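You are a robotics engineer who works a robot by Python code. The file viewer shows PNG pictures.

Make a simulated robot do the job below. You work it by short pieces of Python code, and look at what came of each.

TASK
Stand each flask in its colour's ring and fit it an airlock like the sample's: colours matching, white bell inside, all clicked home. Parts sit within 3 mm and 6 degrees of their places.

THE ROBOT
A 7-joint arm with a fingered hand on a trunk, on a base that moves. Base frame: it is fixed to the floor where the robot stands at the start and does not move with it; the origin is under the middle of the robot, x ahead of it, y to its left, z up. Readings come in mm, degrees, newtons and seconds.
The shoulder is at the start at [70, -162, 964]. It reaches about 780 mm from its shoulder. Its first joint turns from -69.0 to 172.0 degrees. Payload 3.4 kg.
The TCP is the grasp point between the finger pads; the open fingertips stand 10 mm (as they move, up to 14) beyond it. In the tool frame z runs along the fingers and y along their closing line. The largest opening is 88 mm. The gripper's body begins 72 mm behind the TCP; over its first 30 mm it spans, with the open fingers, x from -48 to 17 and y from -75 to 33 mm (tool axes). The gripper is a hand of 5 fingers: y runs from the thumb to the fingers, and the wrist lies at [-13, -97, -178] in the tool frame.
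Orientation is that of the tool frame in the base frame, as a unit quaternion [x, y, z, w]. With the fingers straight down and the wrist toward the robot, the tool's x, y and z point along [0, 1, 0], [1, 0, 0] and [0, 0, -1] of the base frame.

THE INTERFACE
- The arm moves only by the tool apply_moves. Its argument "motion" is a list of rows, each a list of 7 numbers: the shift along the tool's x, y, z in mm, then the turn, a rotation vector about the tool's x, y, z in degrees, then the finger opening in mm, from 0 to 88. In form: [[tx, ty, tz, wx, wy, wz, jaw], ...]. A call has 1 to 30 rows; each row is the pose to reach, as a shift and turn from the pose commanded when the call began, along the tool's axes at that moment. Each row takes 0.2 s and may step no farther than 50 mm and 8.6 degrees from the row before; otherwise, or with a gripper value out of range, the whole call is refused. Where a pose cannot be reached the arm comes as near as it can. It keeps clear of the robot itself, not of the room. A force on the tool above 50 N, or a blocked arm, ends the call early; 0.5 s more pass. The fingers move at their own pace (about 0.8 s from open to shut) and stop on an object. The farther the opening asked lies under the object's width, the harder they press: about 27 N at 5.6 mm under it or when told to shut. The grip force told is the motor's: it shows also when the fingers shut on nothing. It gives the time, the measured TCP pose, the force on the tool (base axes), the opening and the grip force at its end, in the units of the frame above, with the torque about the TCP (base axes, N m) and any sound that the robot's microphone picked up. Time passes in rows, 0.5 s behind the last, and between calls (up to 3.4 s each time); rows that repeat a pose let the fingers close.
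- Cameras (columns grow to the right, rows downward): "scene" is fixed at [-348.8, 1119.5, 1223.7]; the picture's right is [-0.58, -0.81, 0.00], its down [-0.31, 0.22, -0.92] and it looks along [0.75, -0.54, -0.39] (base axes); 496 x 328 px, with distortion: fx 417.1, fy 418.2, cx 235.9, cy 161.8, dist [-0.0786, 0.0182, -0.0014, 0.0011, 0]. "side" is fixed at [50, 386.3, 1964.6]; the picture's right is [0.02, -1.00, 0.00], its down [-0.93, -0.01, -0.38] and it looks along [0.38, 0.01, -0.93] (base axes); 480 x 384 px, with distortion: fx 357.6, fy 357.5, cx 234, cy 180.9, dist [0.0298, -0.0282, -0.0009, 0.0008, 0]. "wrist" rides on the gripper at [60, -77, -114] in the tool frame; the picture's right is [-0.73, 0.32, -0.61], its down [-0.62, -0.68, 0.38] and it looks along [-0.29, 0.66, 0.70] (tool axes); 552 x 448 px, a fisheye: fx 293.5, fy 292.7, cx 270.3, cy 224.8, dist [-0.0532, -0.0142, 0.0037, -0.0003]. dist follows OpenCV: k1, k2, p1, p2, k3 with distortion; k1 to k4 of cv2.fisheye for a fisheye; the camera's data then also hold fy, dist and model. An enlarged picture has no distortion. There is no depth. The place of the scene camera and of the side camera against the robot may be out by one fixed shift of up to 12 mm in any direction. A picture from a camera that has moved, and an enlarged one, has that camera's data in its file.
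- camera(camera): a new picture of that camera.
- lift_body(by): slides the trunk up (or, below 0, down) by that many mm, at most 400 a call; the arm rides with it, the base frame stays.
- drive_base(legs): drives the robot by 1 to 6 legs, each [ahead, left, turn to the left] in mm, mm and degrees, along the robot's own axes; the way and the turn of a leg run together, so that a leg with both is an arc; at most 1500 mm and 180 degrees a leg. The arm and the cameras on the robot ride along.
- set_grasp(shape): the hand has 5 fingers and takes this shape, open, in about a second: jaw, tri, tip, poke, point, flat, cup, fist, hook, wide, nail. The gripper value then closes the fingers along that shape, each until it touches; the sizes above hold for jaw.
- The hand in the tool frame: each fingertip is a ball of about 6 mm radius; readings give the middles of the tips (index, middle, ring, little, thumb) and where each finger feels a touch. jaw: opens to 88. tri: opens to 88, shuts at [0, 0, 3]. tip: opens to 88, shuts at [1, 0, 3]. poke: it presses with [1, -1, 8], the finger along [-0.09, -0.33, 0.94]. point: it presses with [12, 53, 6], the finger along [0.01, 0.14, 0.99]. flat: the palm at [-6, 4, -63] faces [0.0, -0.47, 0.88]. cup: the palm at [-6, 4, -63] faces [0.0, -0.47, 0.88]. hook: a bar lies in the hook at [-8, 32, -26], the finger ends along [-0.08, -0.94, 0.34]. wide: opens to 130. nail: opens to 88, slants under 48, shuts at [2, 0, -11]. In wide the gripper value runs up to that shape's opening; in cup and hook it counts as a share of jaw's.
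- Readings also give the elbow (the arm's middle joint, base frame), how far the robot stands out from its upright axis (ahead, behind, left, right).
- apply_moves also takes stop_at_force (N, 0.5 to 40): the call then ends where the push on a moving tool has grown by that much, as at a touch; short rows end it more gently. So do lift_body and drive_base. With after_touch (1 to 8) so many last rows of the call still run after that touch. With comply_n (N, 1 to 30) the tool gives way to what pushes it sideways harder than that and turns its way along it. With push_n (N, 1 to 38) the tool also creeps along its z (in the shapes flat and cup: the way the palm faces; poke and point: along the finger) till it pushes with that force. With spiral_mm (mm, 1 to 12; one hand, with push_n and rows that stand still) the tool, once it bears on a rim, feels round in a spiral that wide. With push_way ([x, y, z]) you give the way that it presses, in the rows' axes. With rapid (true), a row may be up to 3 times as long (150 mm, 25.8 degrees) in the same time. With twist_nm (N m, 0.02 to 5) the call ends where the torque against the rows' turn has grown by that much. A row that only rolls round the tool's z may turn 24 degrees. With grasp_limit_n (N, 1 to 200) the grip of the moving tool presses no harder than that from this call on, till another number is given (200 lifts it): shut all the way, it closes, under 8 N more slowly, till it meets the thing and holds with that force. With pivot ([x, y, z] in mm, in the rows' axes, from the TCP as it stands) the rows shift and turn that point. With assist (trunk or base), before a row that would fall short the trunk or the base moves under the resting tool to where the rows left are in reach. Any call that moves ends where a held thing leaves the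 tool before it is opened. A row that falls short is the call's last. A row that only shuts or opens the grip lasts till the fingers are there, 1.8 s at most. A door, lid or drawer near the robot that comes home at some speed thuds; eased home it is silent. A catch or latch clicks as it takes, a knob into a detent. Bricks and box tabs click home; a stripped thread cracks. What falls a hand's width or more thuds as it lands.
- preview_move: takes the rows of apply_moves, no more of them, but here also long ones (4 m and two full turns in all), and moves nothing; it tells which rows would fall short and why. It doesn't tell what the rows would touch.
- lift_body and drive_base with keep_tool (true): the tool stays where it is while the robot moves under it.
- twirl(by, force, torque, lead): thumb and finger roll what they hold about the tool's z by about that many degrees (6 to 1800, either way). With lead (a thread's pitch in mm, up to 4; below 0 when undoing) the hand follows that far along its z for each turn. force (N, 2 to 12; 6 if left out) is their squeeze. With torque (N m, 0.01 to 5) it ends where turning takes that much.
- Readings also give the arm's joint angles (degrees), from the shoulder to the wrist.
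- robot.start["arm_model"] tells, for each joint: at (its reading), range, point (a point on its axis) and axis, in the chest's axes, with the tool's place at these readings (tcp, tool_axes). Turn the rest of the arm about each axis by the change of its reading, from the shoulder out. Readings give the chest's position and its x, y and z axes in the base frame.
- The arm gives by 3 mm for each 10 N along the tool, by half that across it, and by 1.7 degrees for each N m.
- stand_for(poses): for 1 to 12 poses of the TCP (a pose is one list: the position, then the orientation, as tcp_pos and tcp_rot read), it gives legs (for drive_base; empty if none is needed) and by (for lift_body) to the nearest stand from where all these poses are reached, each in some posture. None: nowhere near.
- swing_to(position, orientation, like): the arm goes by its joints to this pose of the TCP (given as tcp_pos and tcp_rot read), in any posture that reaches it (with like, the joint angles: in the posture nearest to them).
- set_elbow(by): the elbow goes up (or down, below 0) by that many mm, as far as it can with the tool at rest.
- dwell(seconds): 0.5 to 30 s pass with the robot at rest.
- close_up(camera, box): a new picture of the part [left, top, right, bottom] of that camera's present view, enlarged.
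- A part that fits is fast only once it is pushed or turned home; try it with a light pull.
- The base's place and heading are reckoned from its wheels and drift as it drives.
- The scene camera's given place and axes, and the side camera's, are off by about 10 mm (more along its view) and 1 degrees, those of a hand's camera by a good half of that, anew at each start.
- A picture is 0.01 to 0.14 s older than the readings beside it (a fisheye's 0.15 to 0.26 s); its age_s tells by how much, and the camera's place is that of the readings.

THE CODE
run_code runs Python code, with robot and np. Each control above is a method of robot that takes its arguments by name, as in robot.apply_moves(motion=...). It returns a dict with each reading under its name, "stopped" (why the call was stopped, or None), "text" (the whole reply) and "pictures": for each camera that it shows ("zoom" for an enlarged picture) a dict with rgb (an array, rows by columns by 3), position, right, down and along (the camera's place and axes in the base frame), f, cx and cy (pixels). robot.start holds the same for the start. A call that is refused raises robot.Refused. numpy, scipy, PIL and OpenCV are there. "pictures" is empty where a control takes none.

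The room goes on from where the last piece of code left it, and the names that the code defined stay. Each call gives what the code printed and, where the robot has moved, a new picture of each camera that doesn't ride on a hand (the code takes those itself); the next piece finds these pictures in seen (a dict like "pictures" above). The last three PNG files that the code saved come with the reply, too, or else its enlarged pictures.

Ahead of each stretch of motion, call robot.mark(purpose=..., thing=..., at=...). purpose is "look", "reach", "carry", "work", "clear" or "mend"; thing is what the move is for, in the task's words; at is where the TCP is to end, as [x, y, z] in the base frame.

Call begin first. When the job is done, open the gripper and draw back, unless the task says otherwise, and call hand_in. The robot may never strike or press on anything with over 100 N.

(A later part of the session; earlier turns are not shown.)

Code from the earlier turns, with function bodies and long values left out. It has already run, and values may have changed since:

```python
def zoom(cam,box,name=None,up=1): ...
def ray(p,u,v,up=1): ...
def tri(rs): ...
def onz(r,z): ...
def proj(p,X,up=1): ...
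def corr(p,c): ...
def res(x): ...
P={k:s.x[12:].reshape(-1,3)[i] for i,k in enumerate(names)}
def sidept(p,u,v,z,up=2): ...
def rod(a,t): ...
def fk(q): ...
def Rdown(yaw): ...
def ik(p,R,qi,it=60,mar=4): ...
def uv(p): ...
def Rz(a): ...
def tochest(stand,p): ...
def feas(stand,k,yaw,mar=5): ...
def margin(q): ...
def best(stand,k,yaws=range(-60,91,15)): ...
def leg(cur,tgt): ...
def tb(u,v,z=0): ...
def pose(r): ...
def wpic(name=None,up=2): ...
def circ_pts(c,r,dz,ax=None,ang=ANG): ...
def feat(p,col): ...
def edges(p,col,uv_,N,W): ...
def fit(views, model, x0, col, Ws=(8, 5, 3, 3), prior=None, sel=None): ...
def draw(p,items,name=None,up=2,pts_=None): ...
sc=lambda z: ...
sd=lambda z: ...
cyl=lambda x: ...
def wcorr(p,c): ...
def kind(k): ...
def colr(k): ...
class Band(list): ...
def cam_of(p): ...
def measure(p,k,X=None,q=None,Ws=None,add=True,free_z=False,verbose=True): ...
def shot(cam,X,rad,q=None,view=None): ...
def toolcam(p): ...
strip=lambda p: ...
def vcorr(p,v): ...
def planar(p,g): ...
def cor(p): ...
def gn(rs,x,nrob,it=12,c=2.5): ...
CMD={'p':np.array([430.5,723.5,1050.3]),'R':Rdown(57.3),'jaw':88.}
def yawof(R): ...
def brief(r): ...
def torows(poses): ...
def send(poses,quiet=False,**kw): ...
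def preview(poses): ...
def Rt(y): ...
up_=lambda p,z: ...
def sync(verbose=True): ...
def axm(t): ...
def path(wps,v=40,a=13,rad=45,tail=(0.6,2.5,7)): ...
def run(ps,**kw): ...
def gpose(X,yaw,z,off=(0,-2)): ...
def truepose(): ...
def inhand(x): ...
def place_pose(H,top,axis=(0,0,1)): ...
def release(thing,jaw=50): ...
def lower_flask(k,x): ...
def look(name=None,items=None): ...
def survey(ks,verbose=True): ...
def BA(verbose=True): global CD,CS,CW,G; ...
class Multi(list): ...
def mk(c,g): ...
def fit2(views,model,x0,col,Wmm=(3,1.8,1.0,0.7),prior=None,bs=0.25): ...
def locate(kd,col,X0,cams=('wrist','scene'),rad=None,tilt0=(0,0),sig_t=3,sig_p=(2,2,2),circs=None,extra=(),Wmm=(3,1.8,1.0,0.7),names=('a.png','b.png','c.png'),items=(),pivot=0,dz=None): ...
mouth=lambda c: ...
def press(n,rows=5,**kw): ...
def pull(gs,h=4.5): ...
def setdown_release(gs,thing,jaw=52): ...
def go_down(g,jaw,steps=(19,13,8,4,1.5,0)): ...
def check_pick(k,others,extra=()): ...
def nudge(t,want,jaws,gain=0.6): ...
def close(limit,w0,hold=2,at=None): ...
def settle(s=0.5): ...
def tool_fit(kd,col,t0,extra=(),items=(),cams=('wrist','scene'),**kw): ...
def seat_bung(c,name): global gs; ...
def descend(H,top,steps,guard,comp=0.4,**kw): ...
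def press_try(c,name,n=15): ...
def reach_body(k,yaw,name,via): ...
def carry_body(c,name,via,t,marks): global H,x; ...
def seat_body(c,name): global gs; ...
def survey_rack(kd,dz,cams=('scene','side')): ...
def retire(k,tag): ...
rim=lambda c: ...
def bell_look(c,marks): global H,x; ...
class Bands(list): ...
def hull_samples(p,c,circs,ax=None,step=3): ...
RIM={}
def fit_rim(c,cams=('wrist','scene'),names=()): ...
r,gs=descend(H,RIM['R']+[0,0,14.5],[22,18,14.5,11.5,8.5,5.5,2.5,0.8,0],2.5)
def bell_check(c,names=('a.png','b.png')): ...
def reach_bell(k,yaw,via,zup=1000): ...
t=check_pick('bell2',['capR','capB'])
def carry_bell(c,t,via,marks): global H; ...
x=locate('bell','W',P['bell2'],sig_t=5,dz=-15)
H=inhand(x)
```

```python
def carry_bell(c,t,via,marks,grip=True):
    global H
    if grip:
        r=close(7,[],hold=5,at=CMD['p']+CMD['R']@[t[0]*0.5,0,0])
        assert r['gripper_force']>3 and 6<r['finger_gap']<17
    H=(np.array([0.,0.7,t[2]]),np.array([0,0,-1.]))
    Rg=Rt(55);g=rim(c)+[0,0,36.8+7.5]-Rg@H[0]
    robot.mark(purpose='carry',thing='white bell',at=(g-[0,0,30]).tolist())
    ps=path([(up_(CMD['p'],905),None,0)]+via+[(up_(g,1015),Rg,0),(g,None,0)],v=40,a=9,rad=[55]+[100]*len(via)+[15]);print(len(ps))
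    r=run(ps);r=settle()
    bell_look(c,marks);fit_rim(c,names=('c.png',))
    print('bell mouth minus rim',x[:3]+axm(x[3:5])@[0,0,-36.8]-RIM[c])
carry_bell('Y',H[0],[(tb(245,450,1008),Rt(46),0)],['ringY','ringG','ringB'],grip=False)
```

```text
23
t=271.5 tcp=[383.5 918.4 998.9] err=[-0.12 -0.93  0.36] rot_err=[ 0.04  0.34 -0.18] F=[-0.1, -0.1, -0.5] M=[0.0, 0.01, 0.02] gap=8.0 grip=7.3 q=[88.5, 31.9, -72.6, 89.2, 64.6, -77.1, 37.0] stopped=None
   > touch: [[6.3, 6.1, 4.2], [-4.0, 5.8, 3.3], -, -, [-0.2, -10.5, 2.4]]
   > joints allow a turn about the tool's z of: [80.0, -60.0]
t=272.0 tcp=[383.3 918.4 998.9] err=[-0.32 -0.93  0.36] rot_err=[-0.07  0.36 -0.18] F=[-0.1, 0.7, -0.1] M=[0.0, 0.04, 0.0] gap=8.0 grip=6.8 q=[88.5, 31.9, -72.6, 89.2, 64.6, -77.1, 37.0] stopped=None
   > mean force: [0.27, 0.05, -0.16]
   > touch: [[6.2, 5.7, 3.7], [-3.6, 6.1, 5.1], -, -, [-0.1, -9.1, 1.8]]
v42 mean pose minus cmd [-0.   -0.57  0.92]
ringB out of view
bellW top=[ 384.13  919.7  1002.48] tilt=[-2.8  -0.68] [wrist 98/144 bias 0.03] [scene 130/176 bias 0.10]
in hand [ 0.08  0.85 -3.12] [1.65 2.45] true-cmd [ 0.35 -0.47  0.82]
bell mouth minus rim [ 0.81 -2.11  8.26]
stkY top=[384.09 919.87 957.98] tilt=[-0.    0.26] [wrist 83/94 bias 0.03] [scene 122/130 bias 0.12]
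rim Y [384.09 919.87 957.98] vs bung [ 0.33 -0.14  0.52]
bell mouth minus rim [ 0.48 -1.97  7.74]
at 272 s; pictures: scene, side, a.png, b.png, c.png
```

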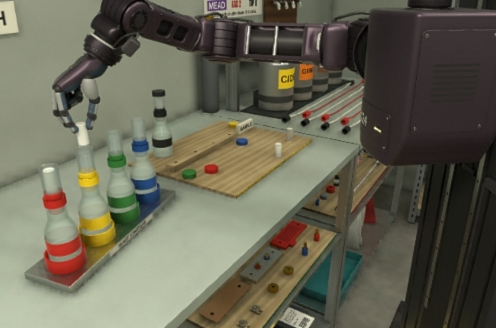

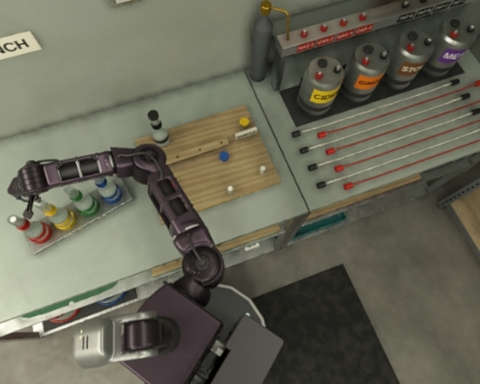

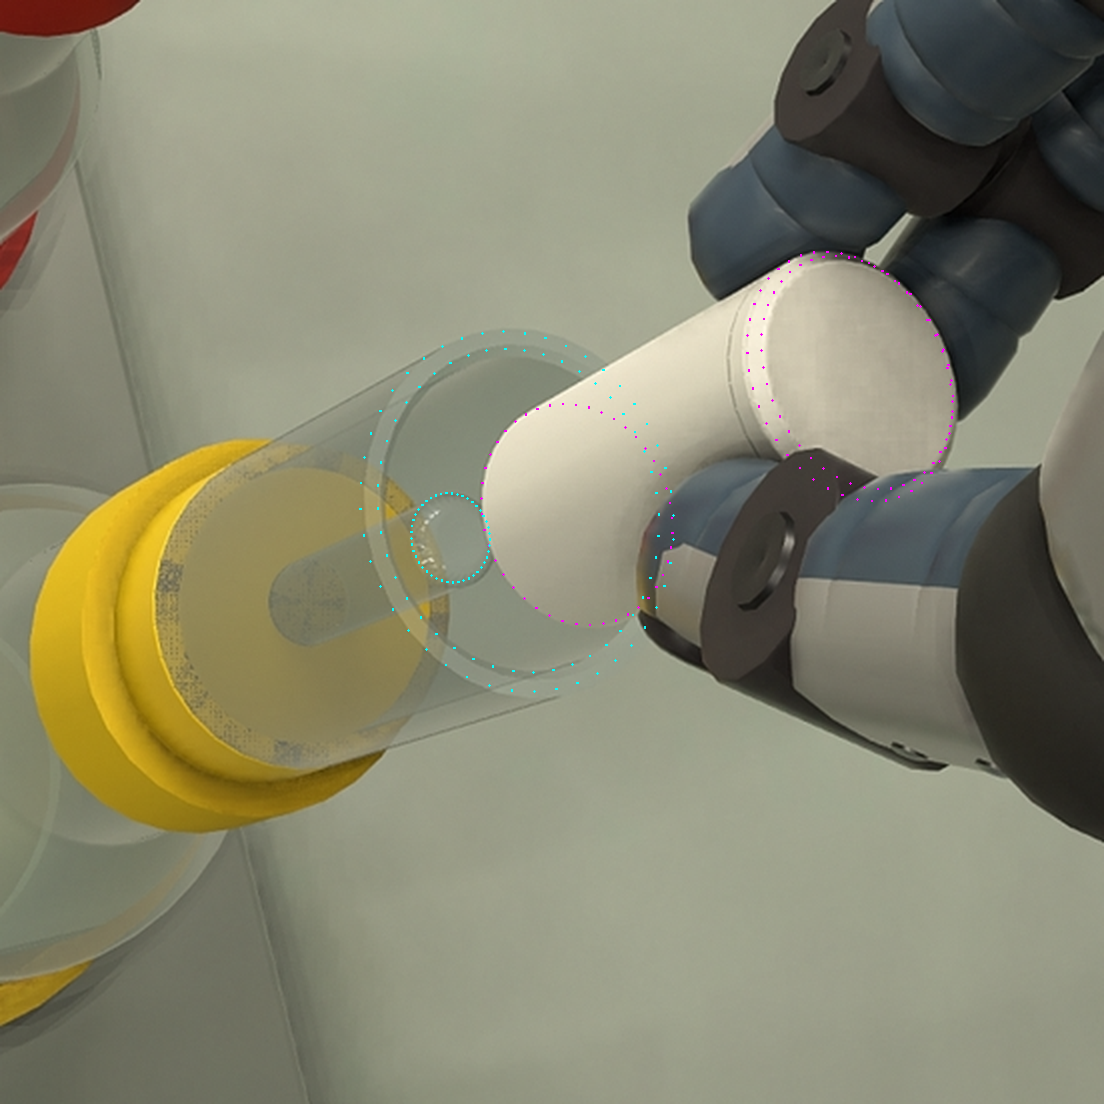

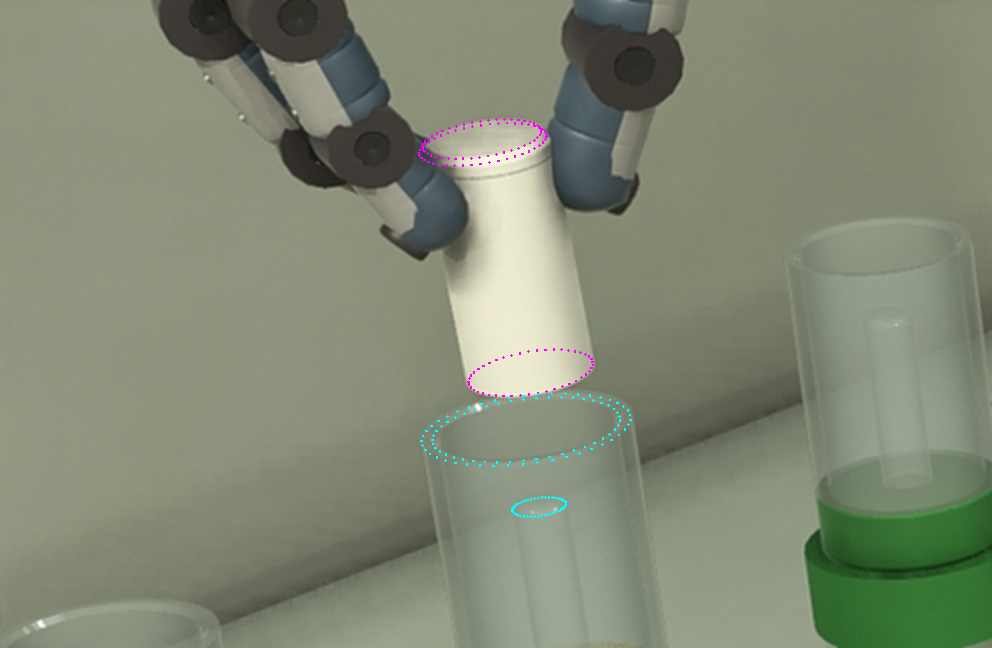

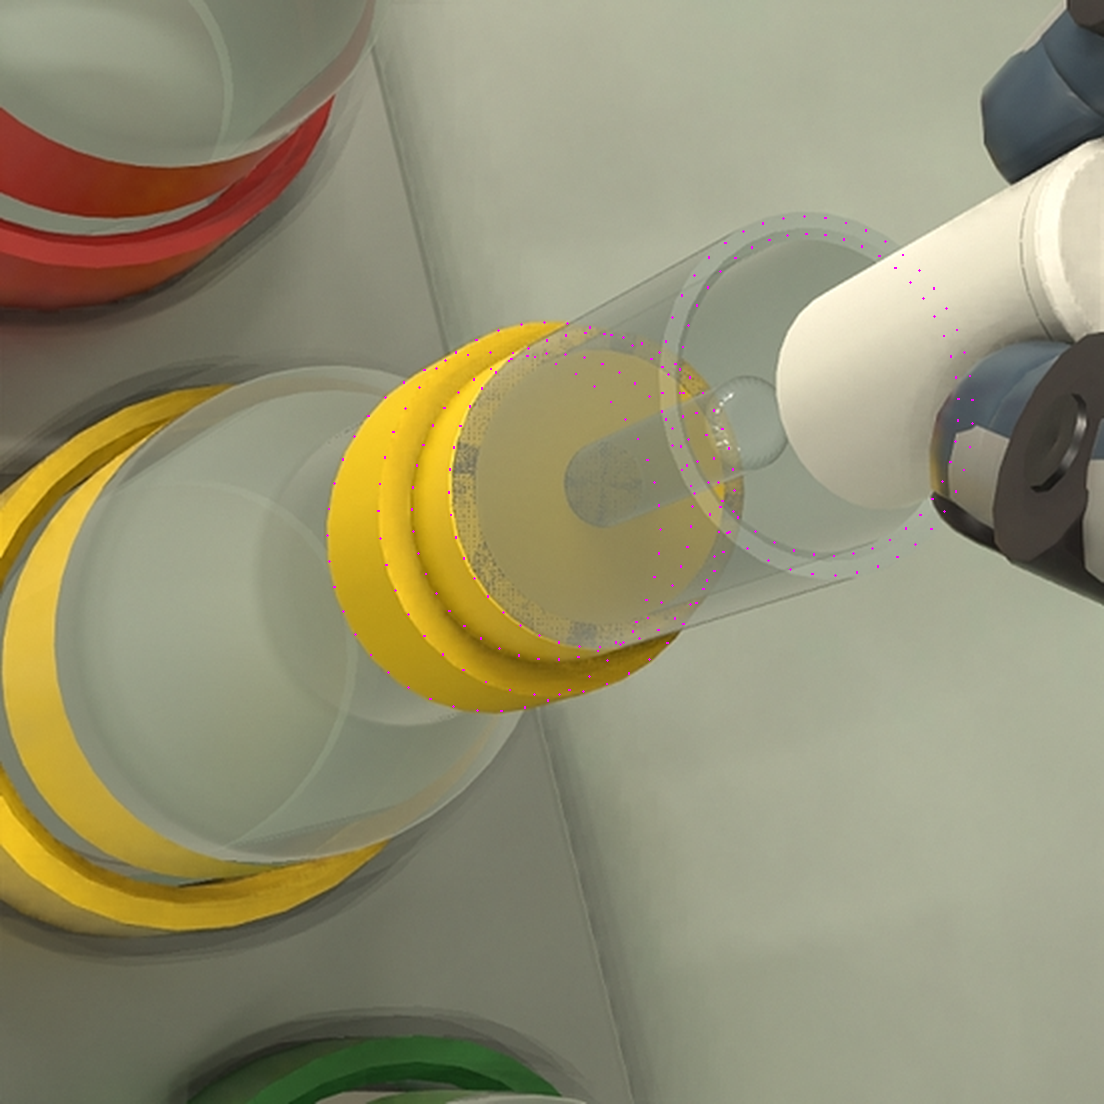

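```python
def drop_bell(c):
    global gs
    r,gs=descend(H,RIM[c]+[0,0,15],[22,18,14.5,11.5,8.5,5.5,2.5,0.8,0],2.5)
    assert not r['stopped']
    w=look();survey(['ring'+c],False);BA(False)
    xb=locate('bell','W',RIM[c]+[0,0,15],sig_t=3,sig_p=(2,2,2),dz=-20,rad=36,Wmm=(2,1.2,.7),names=('c.png',))
    d=xb[:3]+axm(xb[3:5])@[0,0,-36.8]-RIM[c];print('bell mouth vs rim',d)
    assert d[2]<-17 and np.hypot(*d[:2])<2.6
    r=release('white bell',jaw=30)
    w=look();survey(['ring'+c],False);BA(False);xr=fit_rim(c)
    xb=locate('bell','W',xr+[0,0,-5.3],sig_t=3,sig_p=(2,2,2),dz=-20,rad=36,Wmm=(2.2,1.5,1,.7),names=('a.png','b.png'))
    print('bell top vs rim',xb[:3]-xr)
drop_bell('Y')
```

```text
t=274.7 tcp=[384.9 919.5 970. ] err=[1.15 0.13 0.17] rot_err=[-0.08  0.28 -0.06] F=[0.2, -0.2, 0.0] M=[0.03, 0.03, -0.01] gap=6.8 grip=6.8 q=[86.5, 34.7, -76.6, 92.2, 62.7, -69.7, 40.2] stopped=None
   > touch: [[5.7, 5.7, 4.1], [-5.1, 6.6, 4.4], -, -, [0.7, -8.8, 3.4]]
   > joints allow a turn about the tool's z of: [90.0, -70.0]
tcp above seated 0.17051772356478523 cmd above 0.0 side [1.   0.32]
v43 mean pose minus cmd [1.4  1.08 0.34]
bellW top=[384.88 920.38 973.12] tilt=[0.07 1.88] [wrist 101/145 bias 0.06] [scene 91/176 bias 0.03]
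bell mouth vs rim [ -0.42   0.55 -21.64]
t=276.0 tcp=[385.3 919.3 969.7] err=[ 1.55 -0.07 -0.13] rot_err=[-0.08  0.28 -0.06] F=[-0.1, 0.3, 0.2] M=[0.0, 0.0, -0.01] gap=32.4 grip=0.0 q=[86.5, 34.7, -76.6, 92.2, 62.7, -69.7, 40.2] stopped=None
   > mean force: [-0.09, -0.02, 0.25]
   > joints allow a turn about the tool's z of: [90.0, -70.0]
v44 mean pose minus cmd [1.82 0.81 0.04]
stkY top=[384.27 920.1  958.04] tilt=[-0.07  0.24] [wrist 78/96 bias 0.05] [scene 122/130 bias 0.12]
rim Y [384.27 920.1  958.04] vs bung [ 0.4  -0.05  0.55]
bellW top=[384.46 920.06 952.88] tilt=[-0.18 -0.32] [wrist 91/139 bias 0.11] [scene 122/174 bias 0.05]
bell top vs rim [ 0.19 -0.04 -5.15]
at 276 s; pictures: scene, side, c.png, a.png, b.png
```

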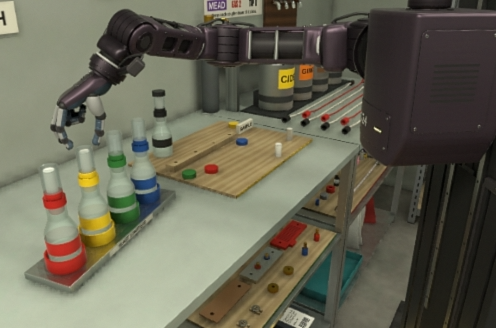

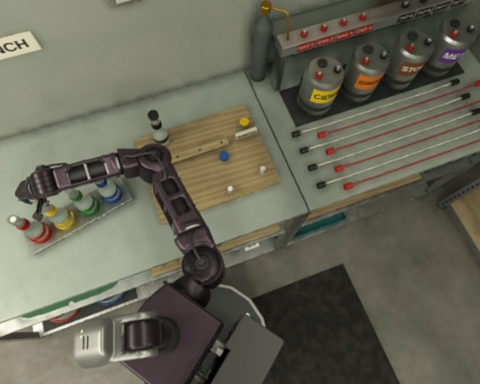

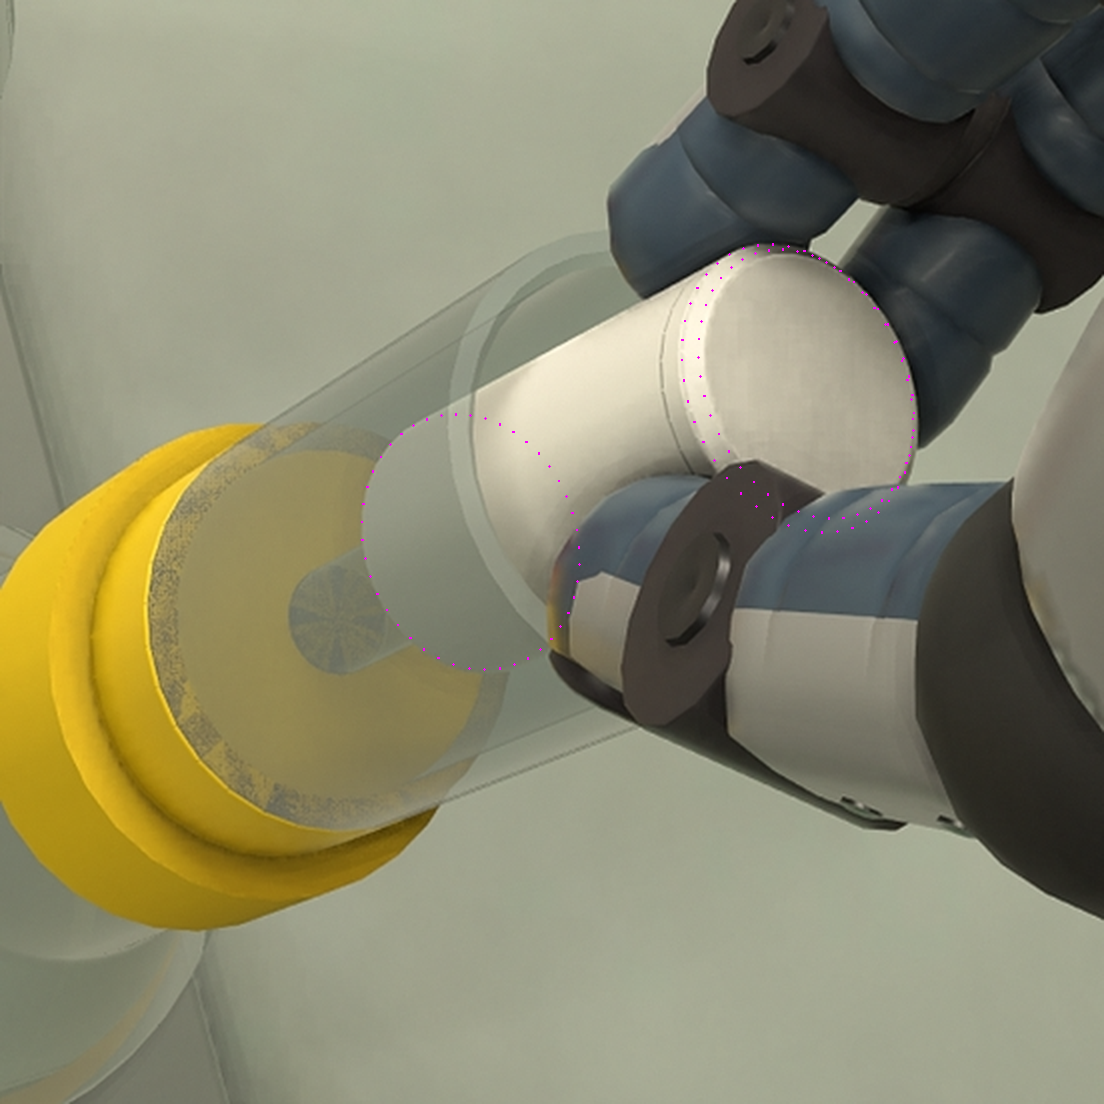

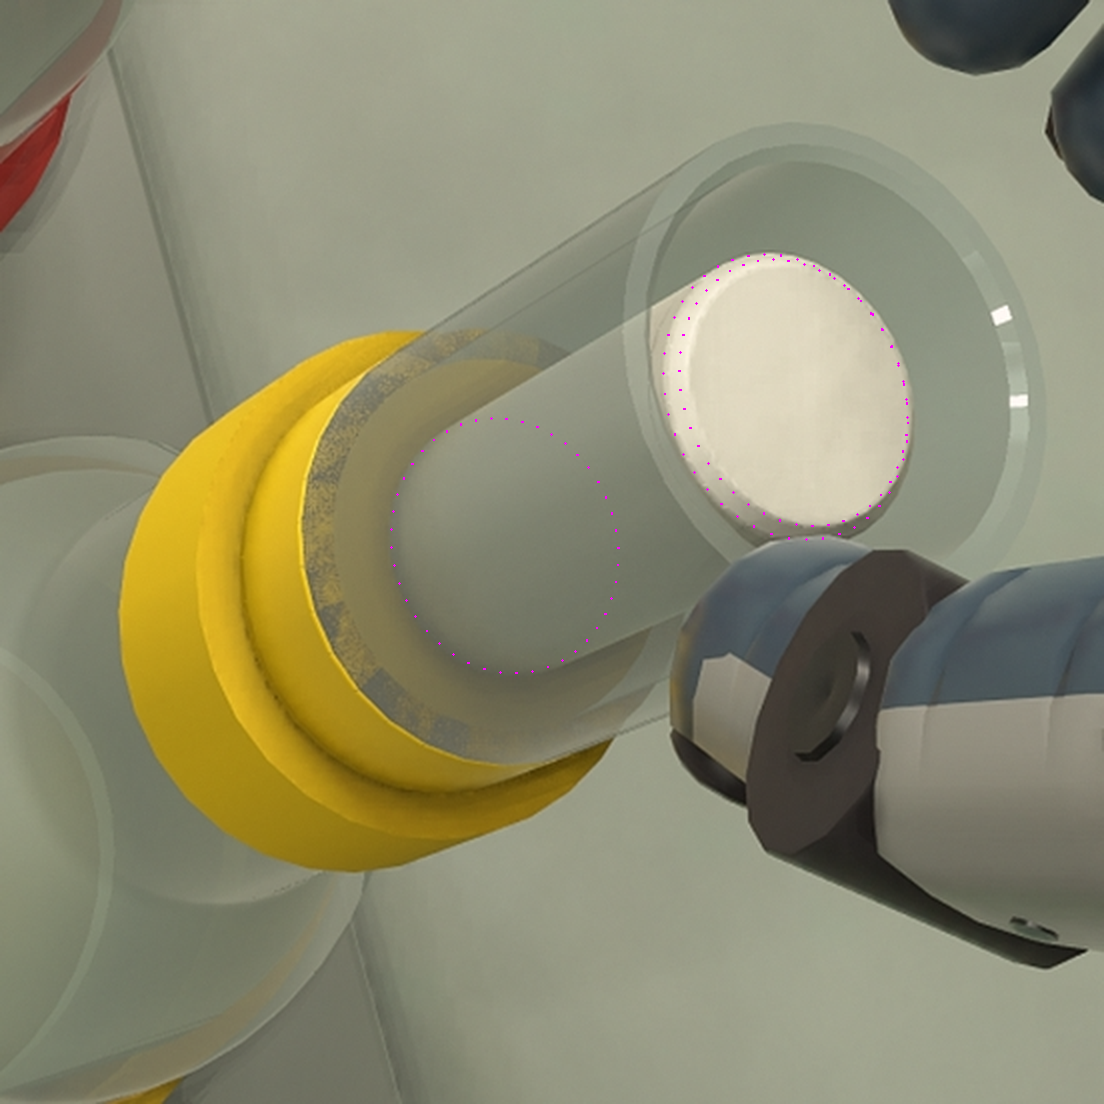

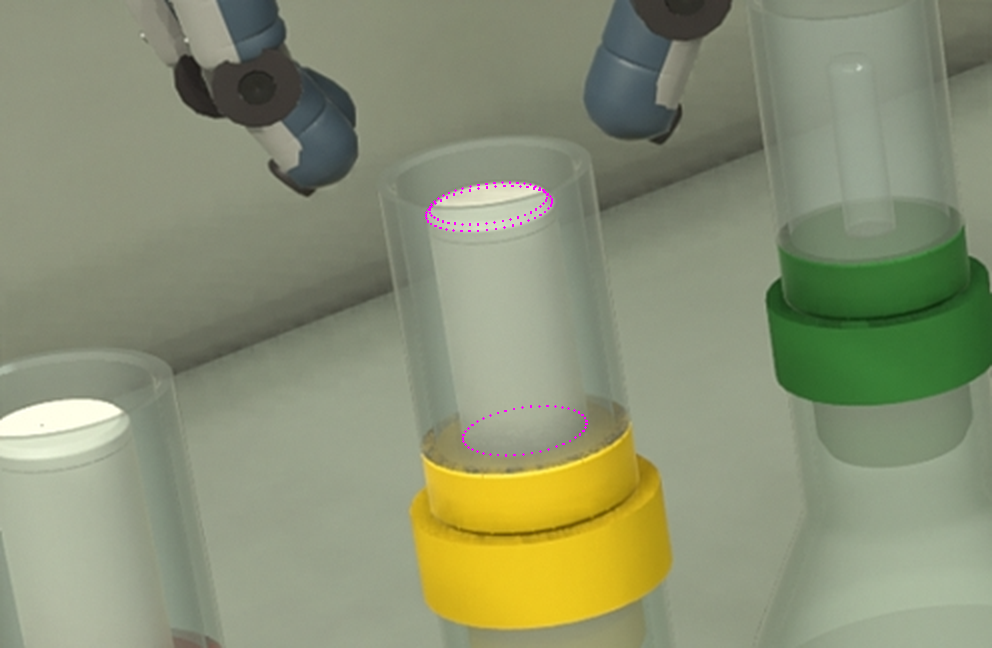

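```python
g=reach_bell('bell3',40,[(tb(215,450,990),Rt(48),40)])
t=check_pick('bell3',['capR','capB','capG'])
```

```text
22
t=280.8 tcp=[491.6 363.5 827.2] err=[-0.41  0.19  0.88] rot_err=[0.25 0.05 0.01] F=[0.7, 0.3, -0.9] M=[-0.01, 0.02, 0.04] gap=40.0 grip=0.0 q=[88.2, 135.6, -111.1, 120.7, 96.3, -34.2, -28.4] stopped=None
   > joints allow a turn about the tool's z of: [10.0, -90.0]
t=282.4 tcp=[492.6 363.1 803.5] err=[ 0.59 -0.21  1.18] rot_err=[0.25 0.05 0.01] F=[-0.2, -0.6, 0.3] M=[-0.02, 0.0, 0.0] gap=33.1 grip=0.0 q=[89.4, 134.0, -116.3, 118.6, 95.1, -30.4, -29.7] stopped=None
   > joints allow a turn about the tool's z of: [0.0, -90.0]
t=282.9 tcp=[492.7 363.  803.7] err=[ 0.69 -0.31  1.38] rot_err=[0.25 0.05 0.01] F=[-0.4, 0.0, -0.3] M=[0.05, 0.02, -0.01] gap=33.1 grip=0.0 q=[89.3, 134.0, -116.3, 118.6, 95.1, -30.4, -29.7] stopped=None
   > mean force: [0.29, -0.4, -0.16]
v45 mean pose minus cmd [0.63 0.14 0.63]
bell3 in tool [-0.2  -0.3  -3.33] true-cmd [0.03 0.38 0.2 ]
at 283 s; pictures: scene, side, a.png
```

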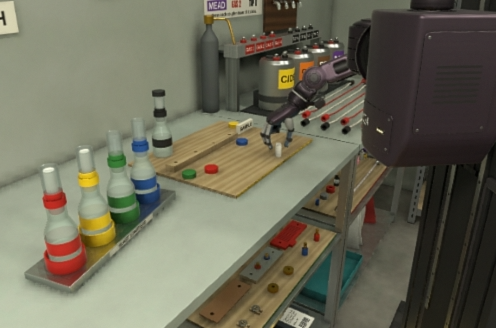

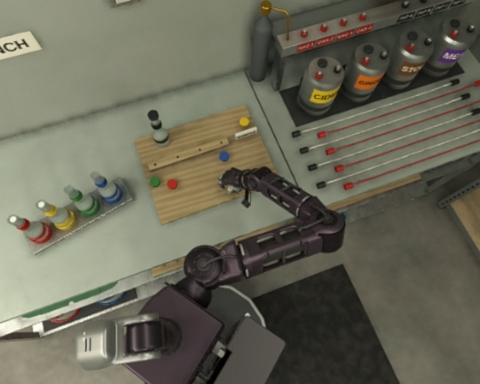

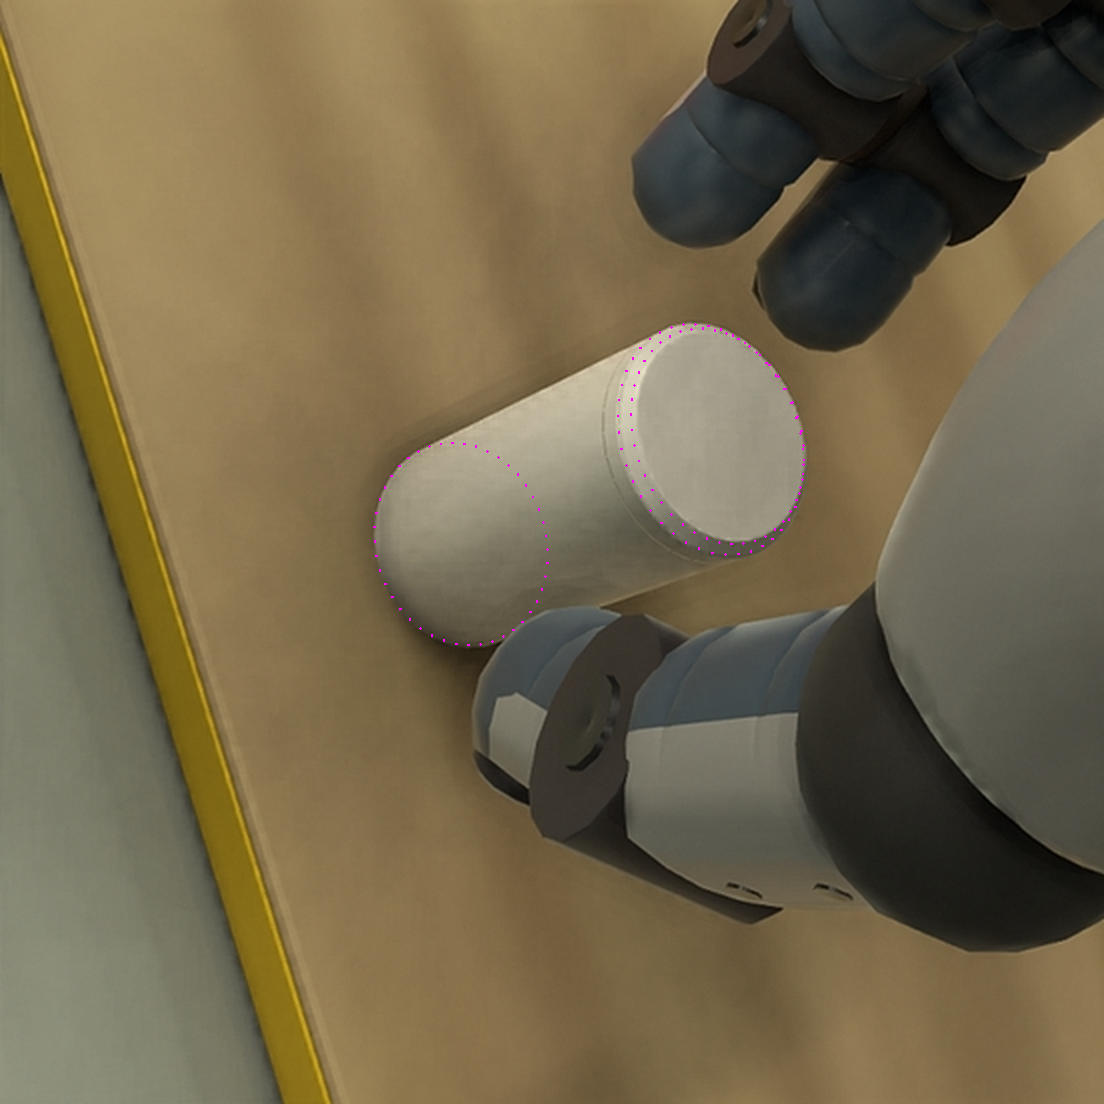

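```python
carry_bell('G',np.array([0,0,t[2]]),[(tb(225,450,1008),Rt(50),0)],['ringY','ringG','ringB'])
```

```text
t=285.3 tcp=[492.7 362.9 803.7] err=[ 0.69 -0.41  1.38] rot_err=[0.25 0.05 0.01] F=[-0.7, 0.4, 0.2] M=[0.0, -0.04, 0.03] gap=10.7 grip=6.4 q=[89.3, 134.0, -116.3, 118.6, 95.1, -30.4, -29.7] stopped=None
   > mean force: [0.01, -0.12, 0.26]
   > touch: [[4.9, 5.1, 3.0], [-4.9, 6.2, 3.2], -, -, [-0.1, -10.1, 2.0]]
   > joints allow a turn about the tool's z of: [0.0, -90.0]
[[6.4, 8.2, 4.4], [-7.7, 9.0, 2.7], [-21.5, -5.1, -54.1], [-30.2, -5.7, -58.0], [0.5, -14.2, 1.6]]
22
t=290.0 tcp=[431.7 847.  998.5] err=[ 1.29  0.25 -0.02] rot_err=[-0.09  0.24  0.05] F=[-0.8, 0.3, 0.5] M=[-0.05, -0.03, 0.01] gap=8.6 grip=7.0 q=[83.4, 45.8, -65.6, 100.4, 67.1, -79.2, 32.4] stopped=None
   > touch: [[4.5, 5.1, 3.2], [-5.4, 7.3, 2.5], -, -, [0.0, -10.2, 1.1]]
   > joints allow a turn about the tool's z of: [90.0, -60.0]
t=290.5 tcp=[431.6 847.  998.6] err=[1.19 0.25 0.08] rot_err=[-0.09  0.24  0.05] F=[0.3, -0.6, 0.2] M=[0.02, -0.02, 0.02] gap=8.8 grip=7.0 q=[83.4, 45.8, -65.5, 100.5, 67.1, -79.2, 32.4] stopped=None
   > mean force: [-0.02, 0.32, 0.37]
   > touch: [[5.4, 5.1, 3.1], [-5.3, 5.4, 3.1], -, -, [0.2, -8.7, 2.5]]
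v46 mean pose minus cmd [ 1.57  0.88 -0.11]
bellW top=[ 432.85  847.18 1001.18] tilt=[-1.53  1.61] [wrist 90/145 bias -0.02] [scene 127/178 bias 0.10]
in hand [-1.76  0.06 -2.91] [-0.92  1.81] true-cmd [ 0.71  0.8  -0.24]
bell mouth minus rim [ 1.2  -1.26  6.87]
stkG top=[431.25 847.62 958.03] tilt=[-0.04  0.35] [wrist 82/92 bias 0.03] [scene 88/131 bias 0.13]
rim G [431.25 847.62 958.03] vs bung [0.62 0.17 0.49]
bell mouth minus rim [ 0.58 -1.43  6.38]
at 291 s; pictures: scene, side, a.png, b.png, c.png
```

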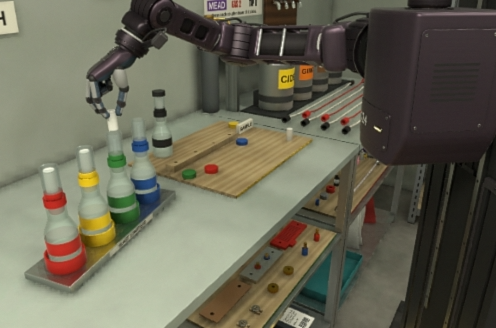

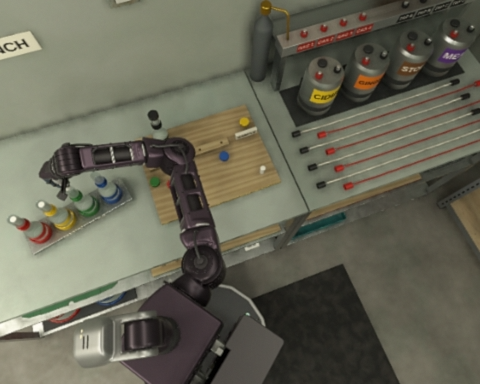

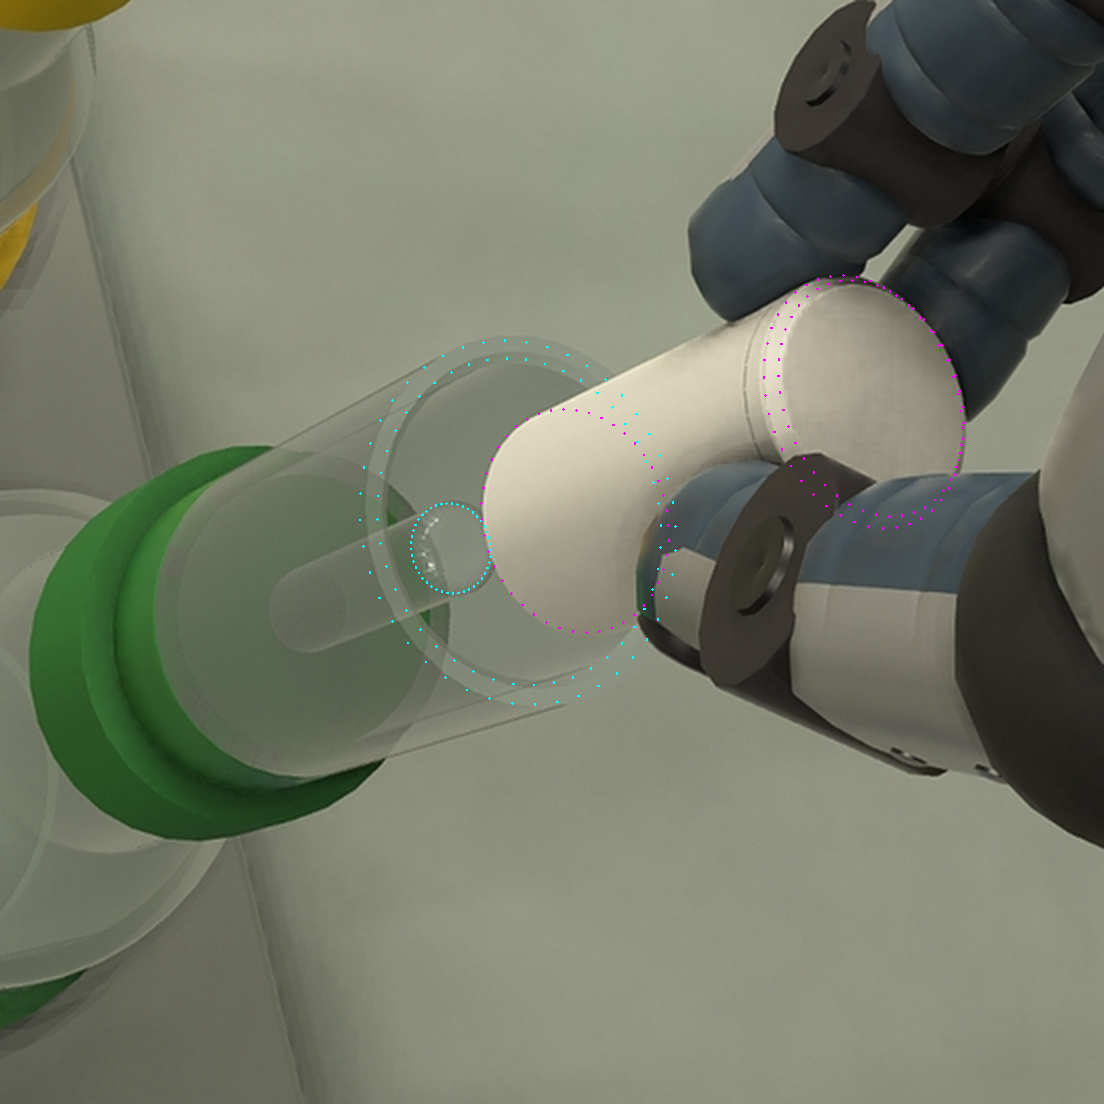

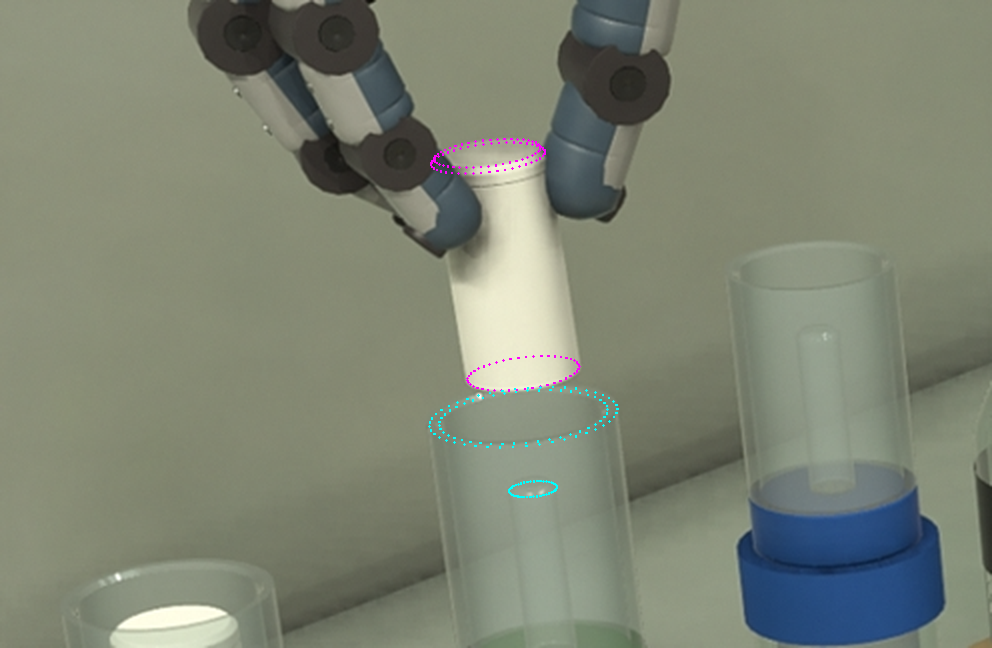

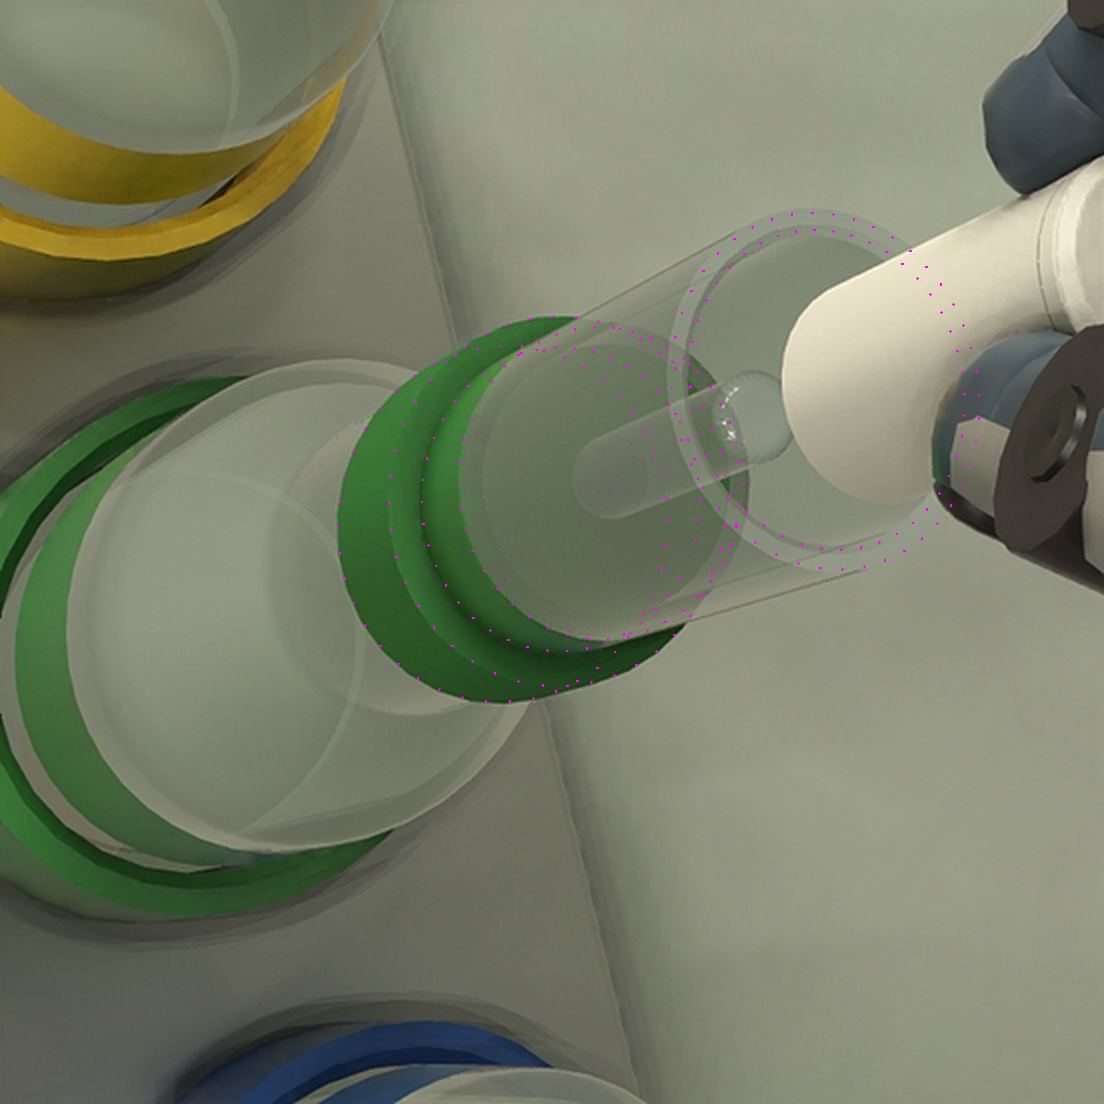

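```python
drop_bell('G')
```

```text
t=293.4 tcp=[429.7 847.7 970.6] err=[ 0.39 -0.05  0.51] rot_err=[ 0.05  0.1  -0.06] F=[-0.2, 0.6, 0.4] M=[-0.02, 0.03, -0.04] gap=8.8 grip=7.2 q=[85.7, 48.4, -74.4, 103.4, 65.0, -71.7, 36.5] stopped=None
   > touch: [[5.4, 5.3, 3.6], [-5.8, 6.0, 2.7], -, -, [0.3, -8.9, 1.7]]
   > joints allow a turn about the tool's z of: [100.0, -70.0]
tcp above seated 0.5134083639069331 cmd above 0.0 side [ 0.11 -0.37]
v47 mean pose minus cmd [ 0.13  0.37 -0.09]
bellW top=[431.4  847.56 972.93] tilt=[-0.07  0.03] [wrist 93/145 bias 0.01] [scene 88/176 bias 0.06]
bell mouth vs rim [  0.13  -0.1  -21.9 ]
t=295.5 tcp=[429.4 847.7 969.4] err=[ 0.09 -0.05 -0.69] rot_err=[ 0.05  0.1  -0.06] F=[-0.3, 0.8, 1.0] M=[-0.01, 0.01, 0.01] gap=29.4 grip=0.0 q=[85.7, 48.3, -74.4, 103.5, 64.9, -71.7, 36.7] stopped=None
   > mean force: [0.01, -0.03, -0.05]
   > joints allow a turn about the tool's z of: [100.0, -70.0]
v48 mean pose minus cmd [-0.67  0.26  0.04]
stkG top=[430.79 847.69 958.23] tilt=[-0.1   0.35] [wrist 87/100 bias 0.05] [scene 98/131 bias 0.15]
rim G [430.79 847.69 958.23] vs bung [0.23 0.25 0.69]
bellW top=[430.66 847.96 953.1 ] tilt=[-0.26 -0.11] [wrist 87/140 bias 0.02] [scene 137/175 bias 0.07]
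bell top vs rim [-0.13  0.26 -5.13]
at 296 s; pictures: scene, side, c.png, a.png, b.png
```

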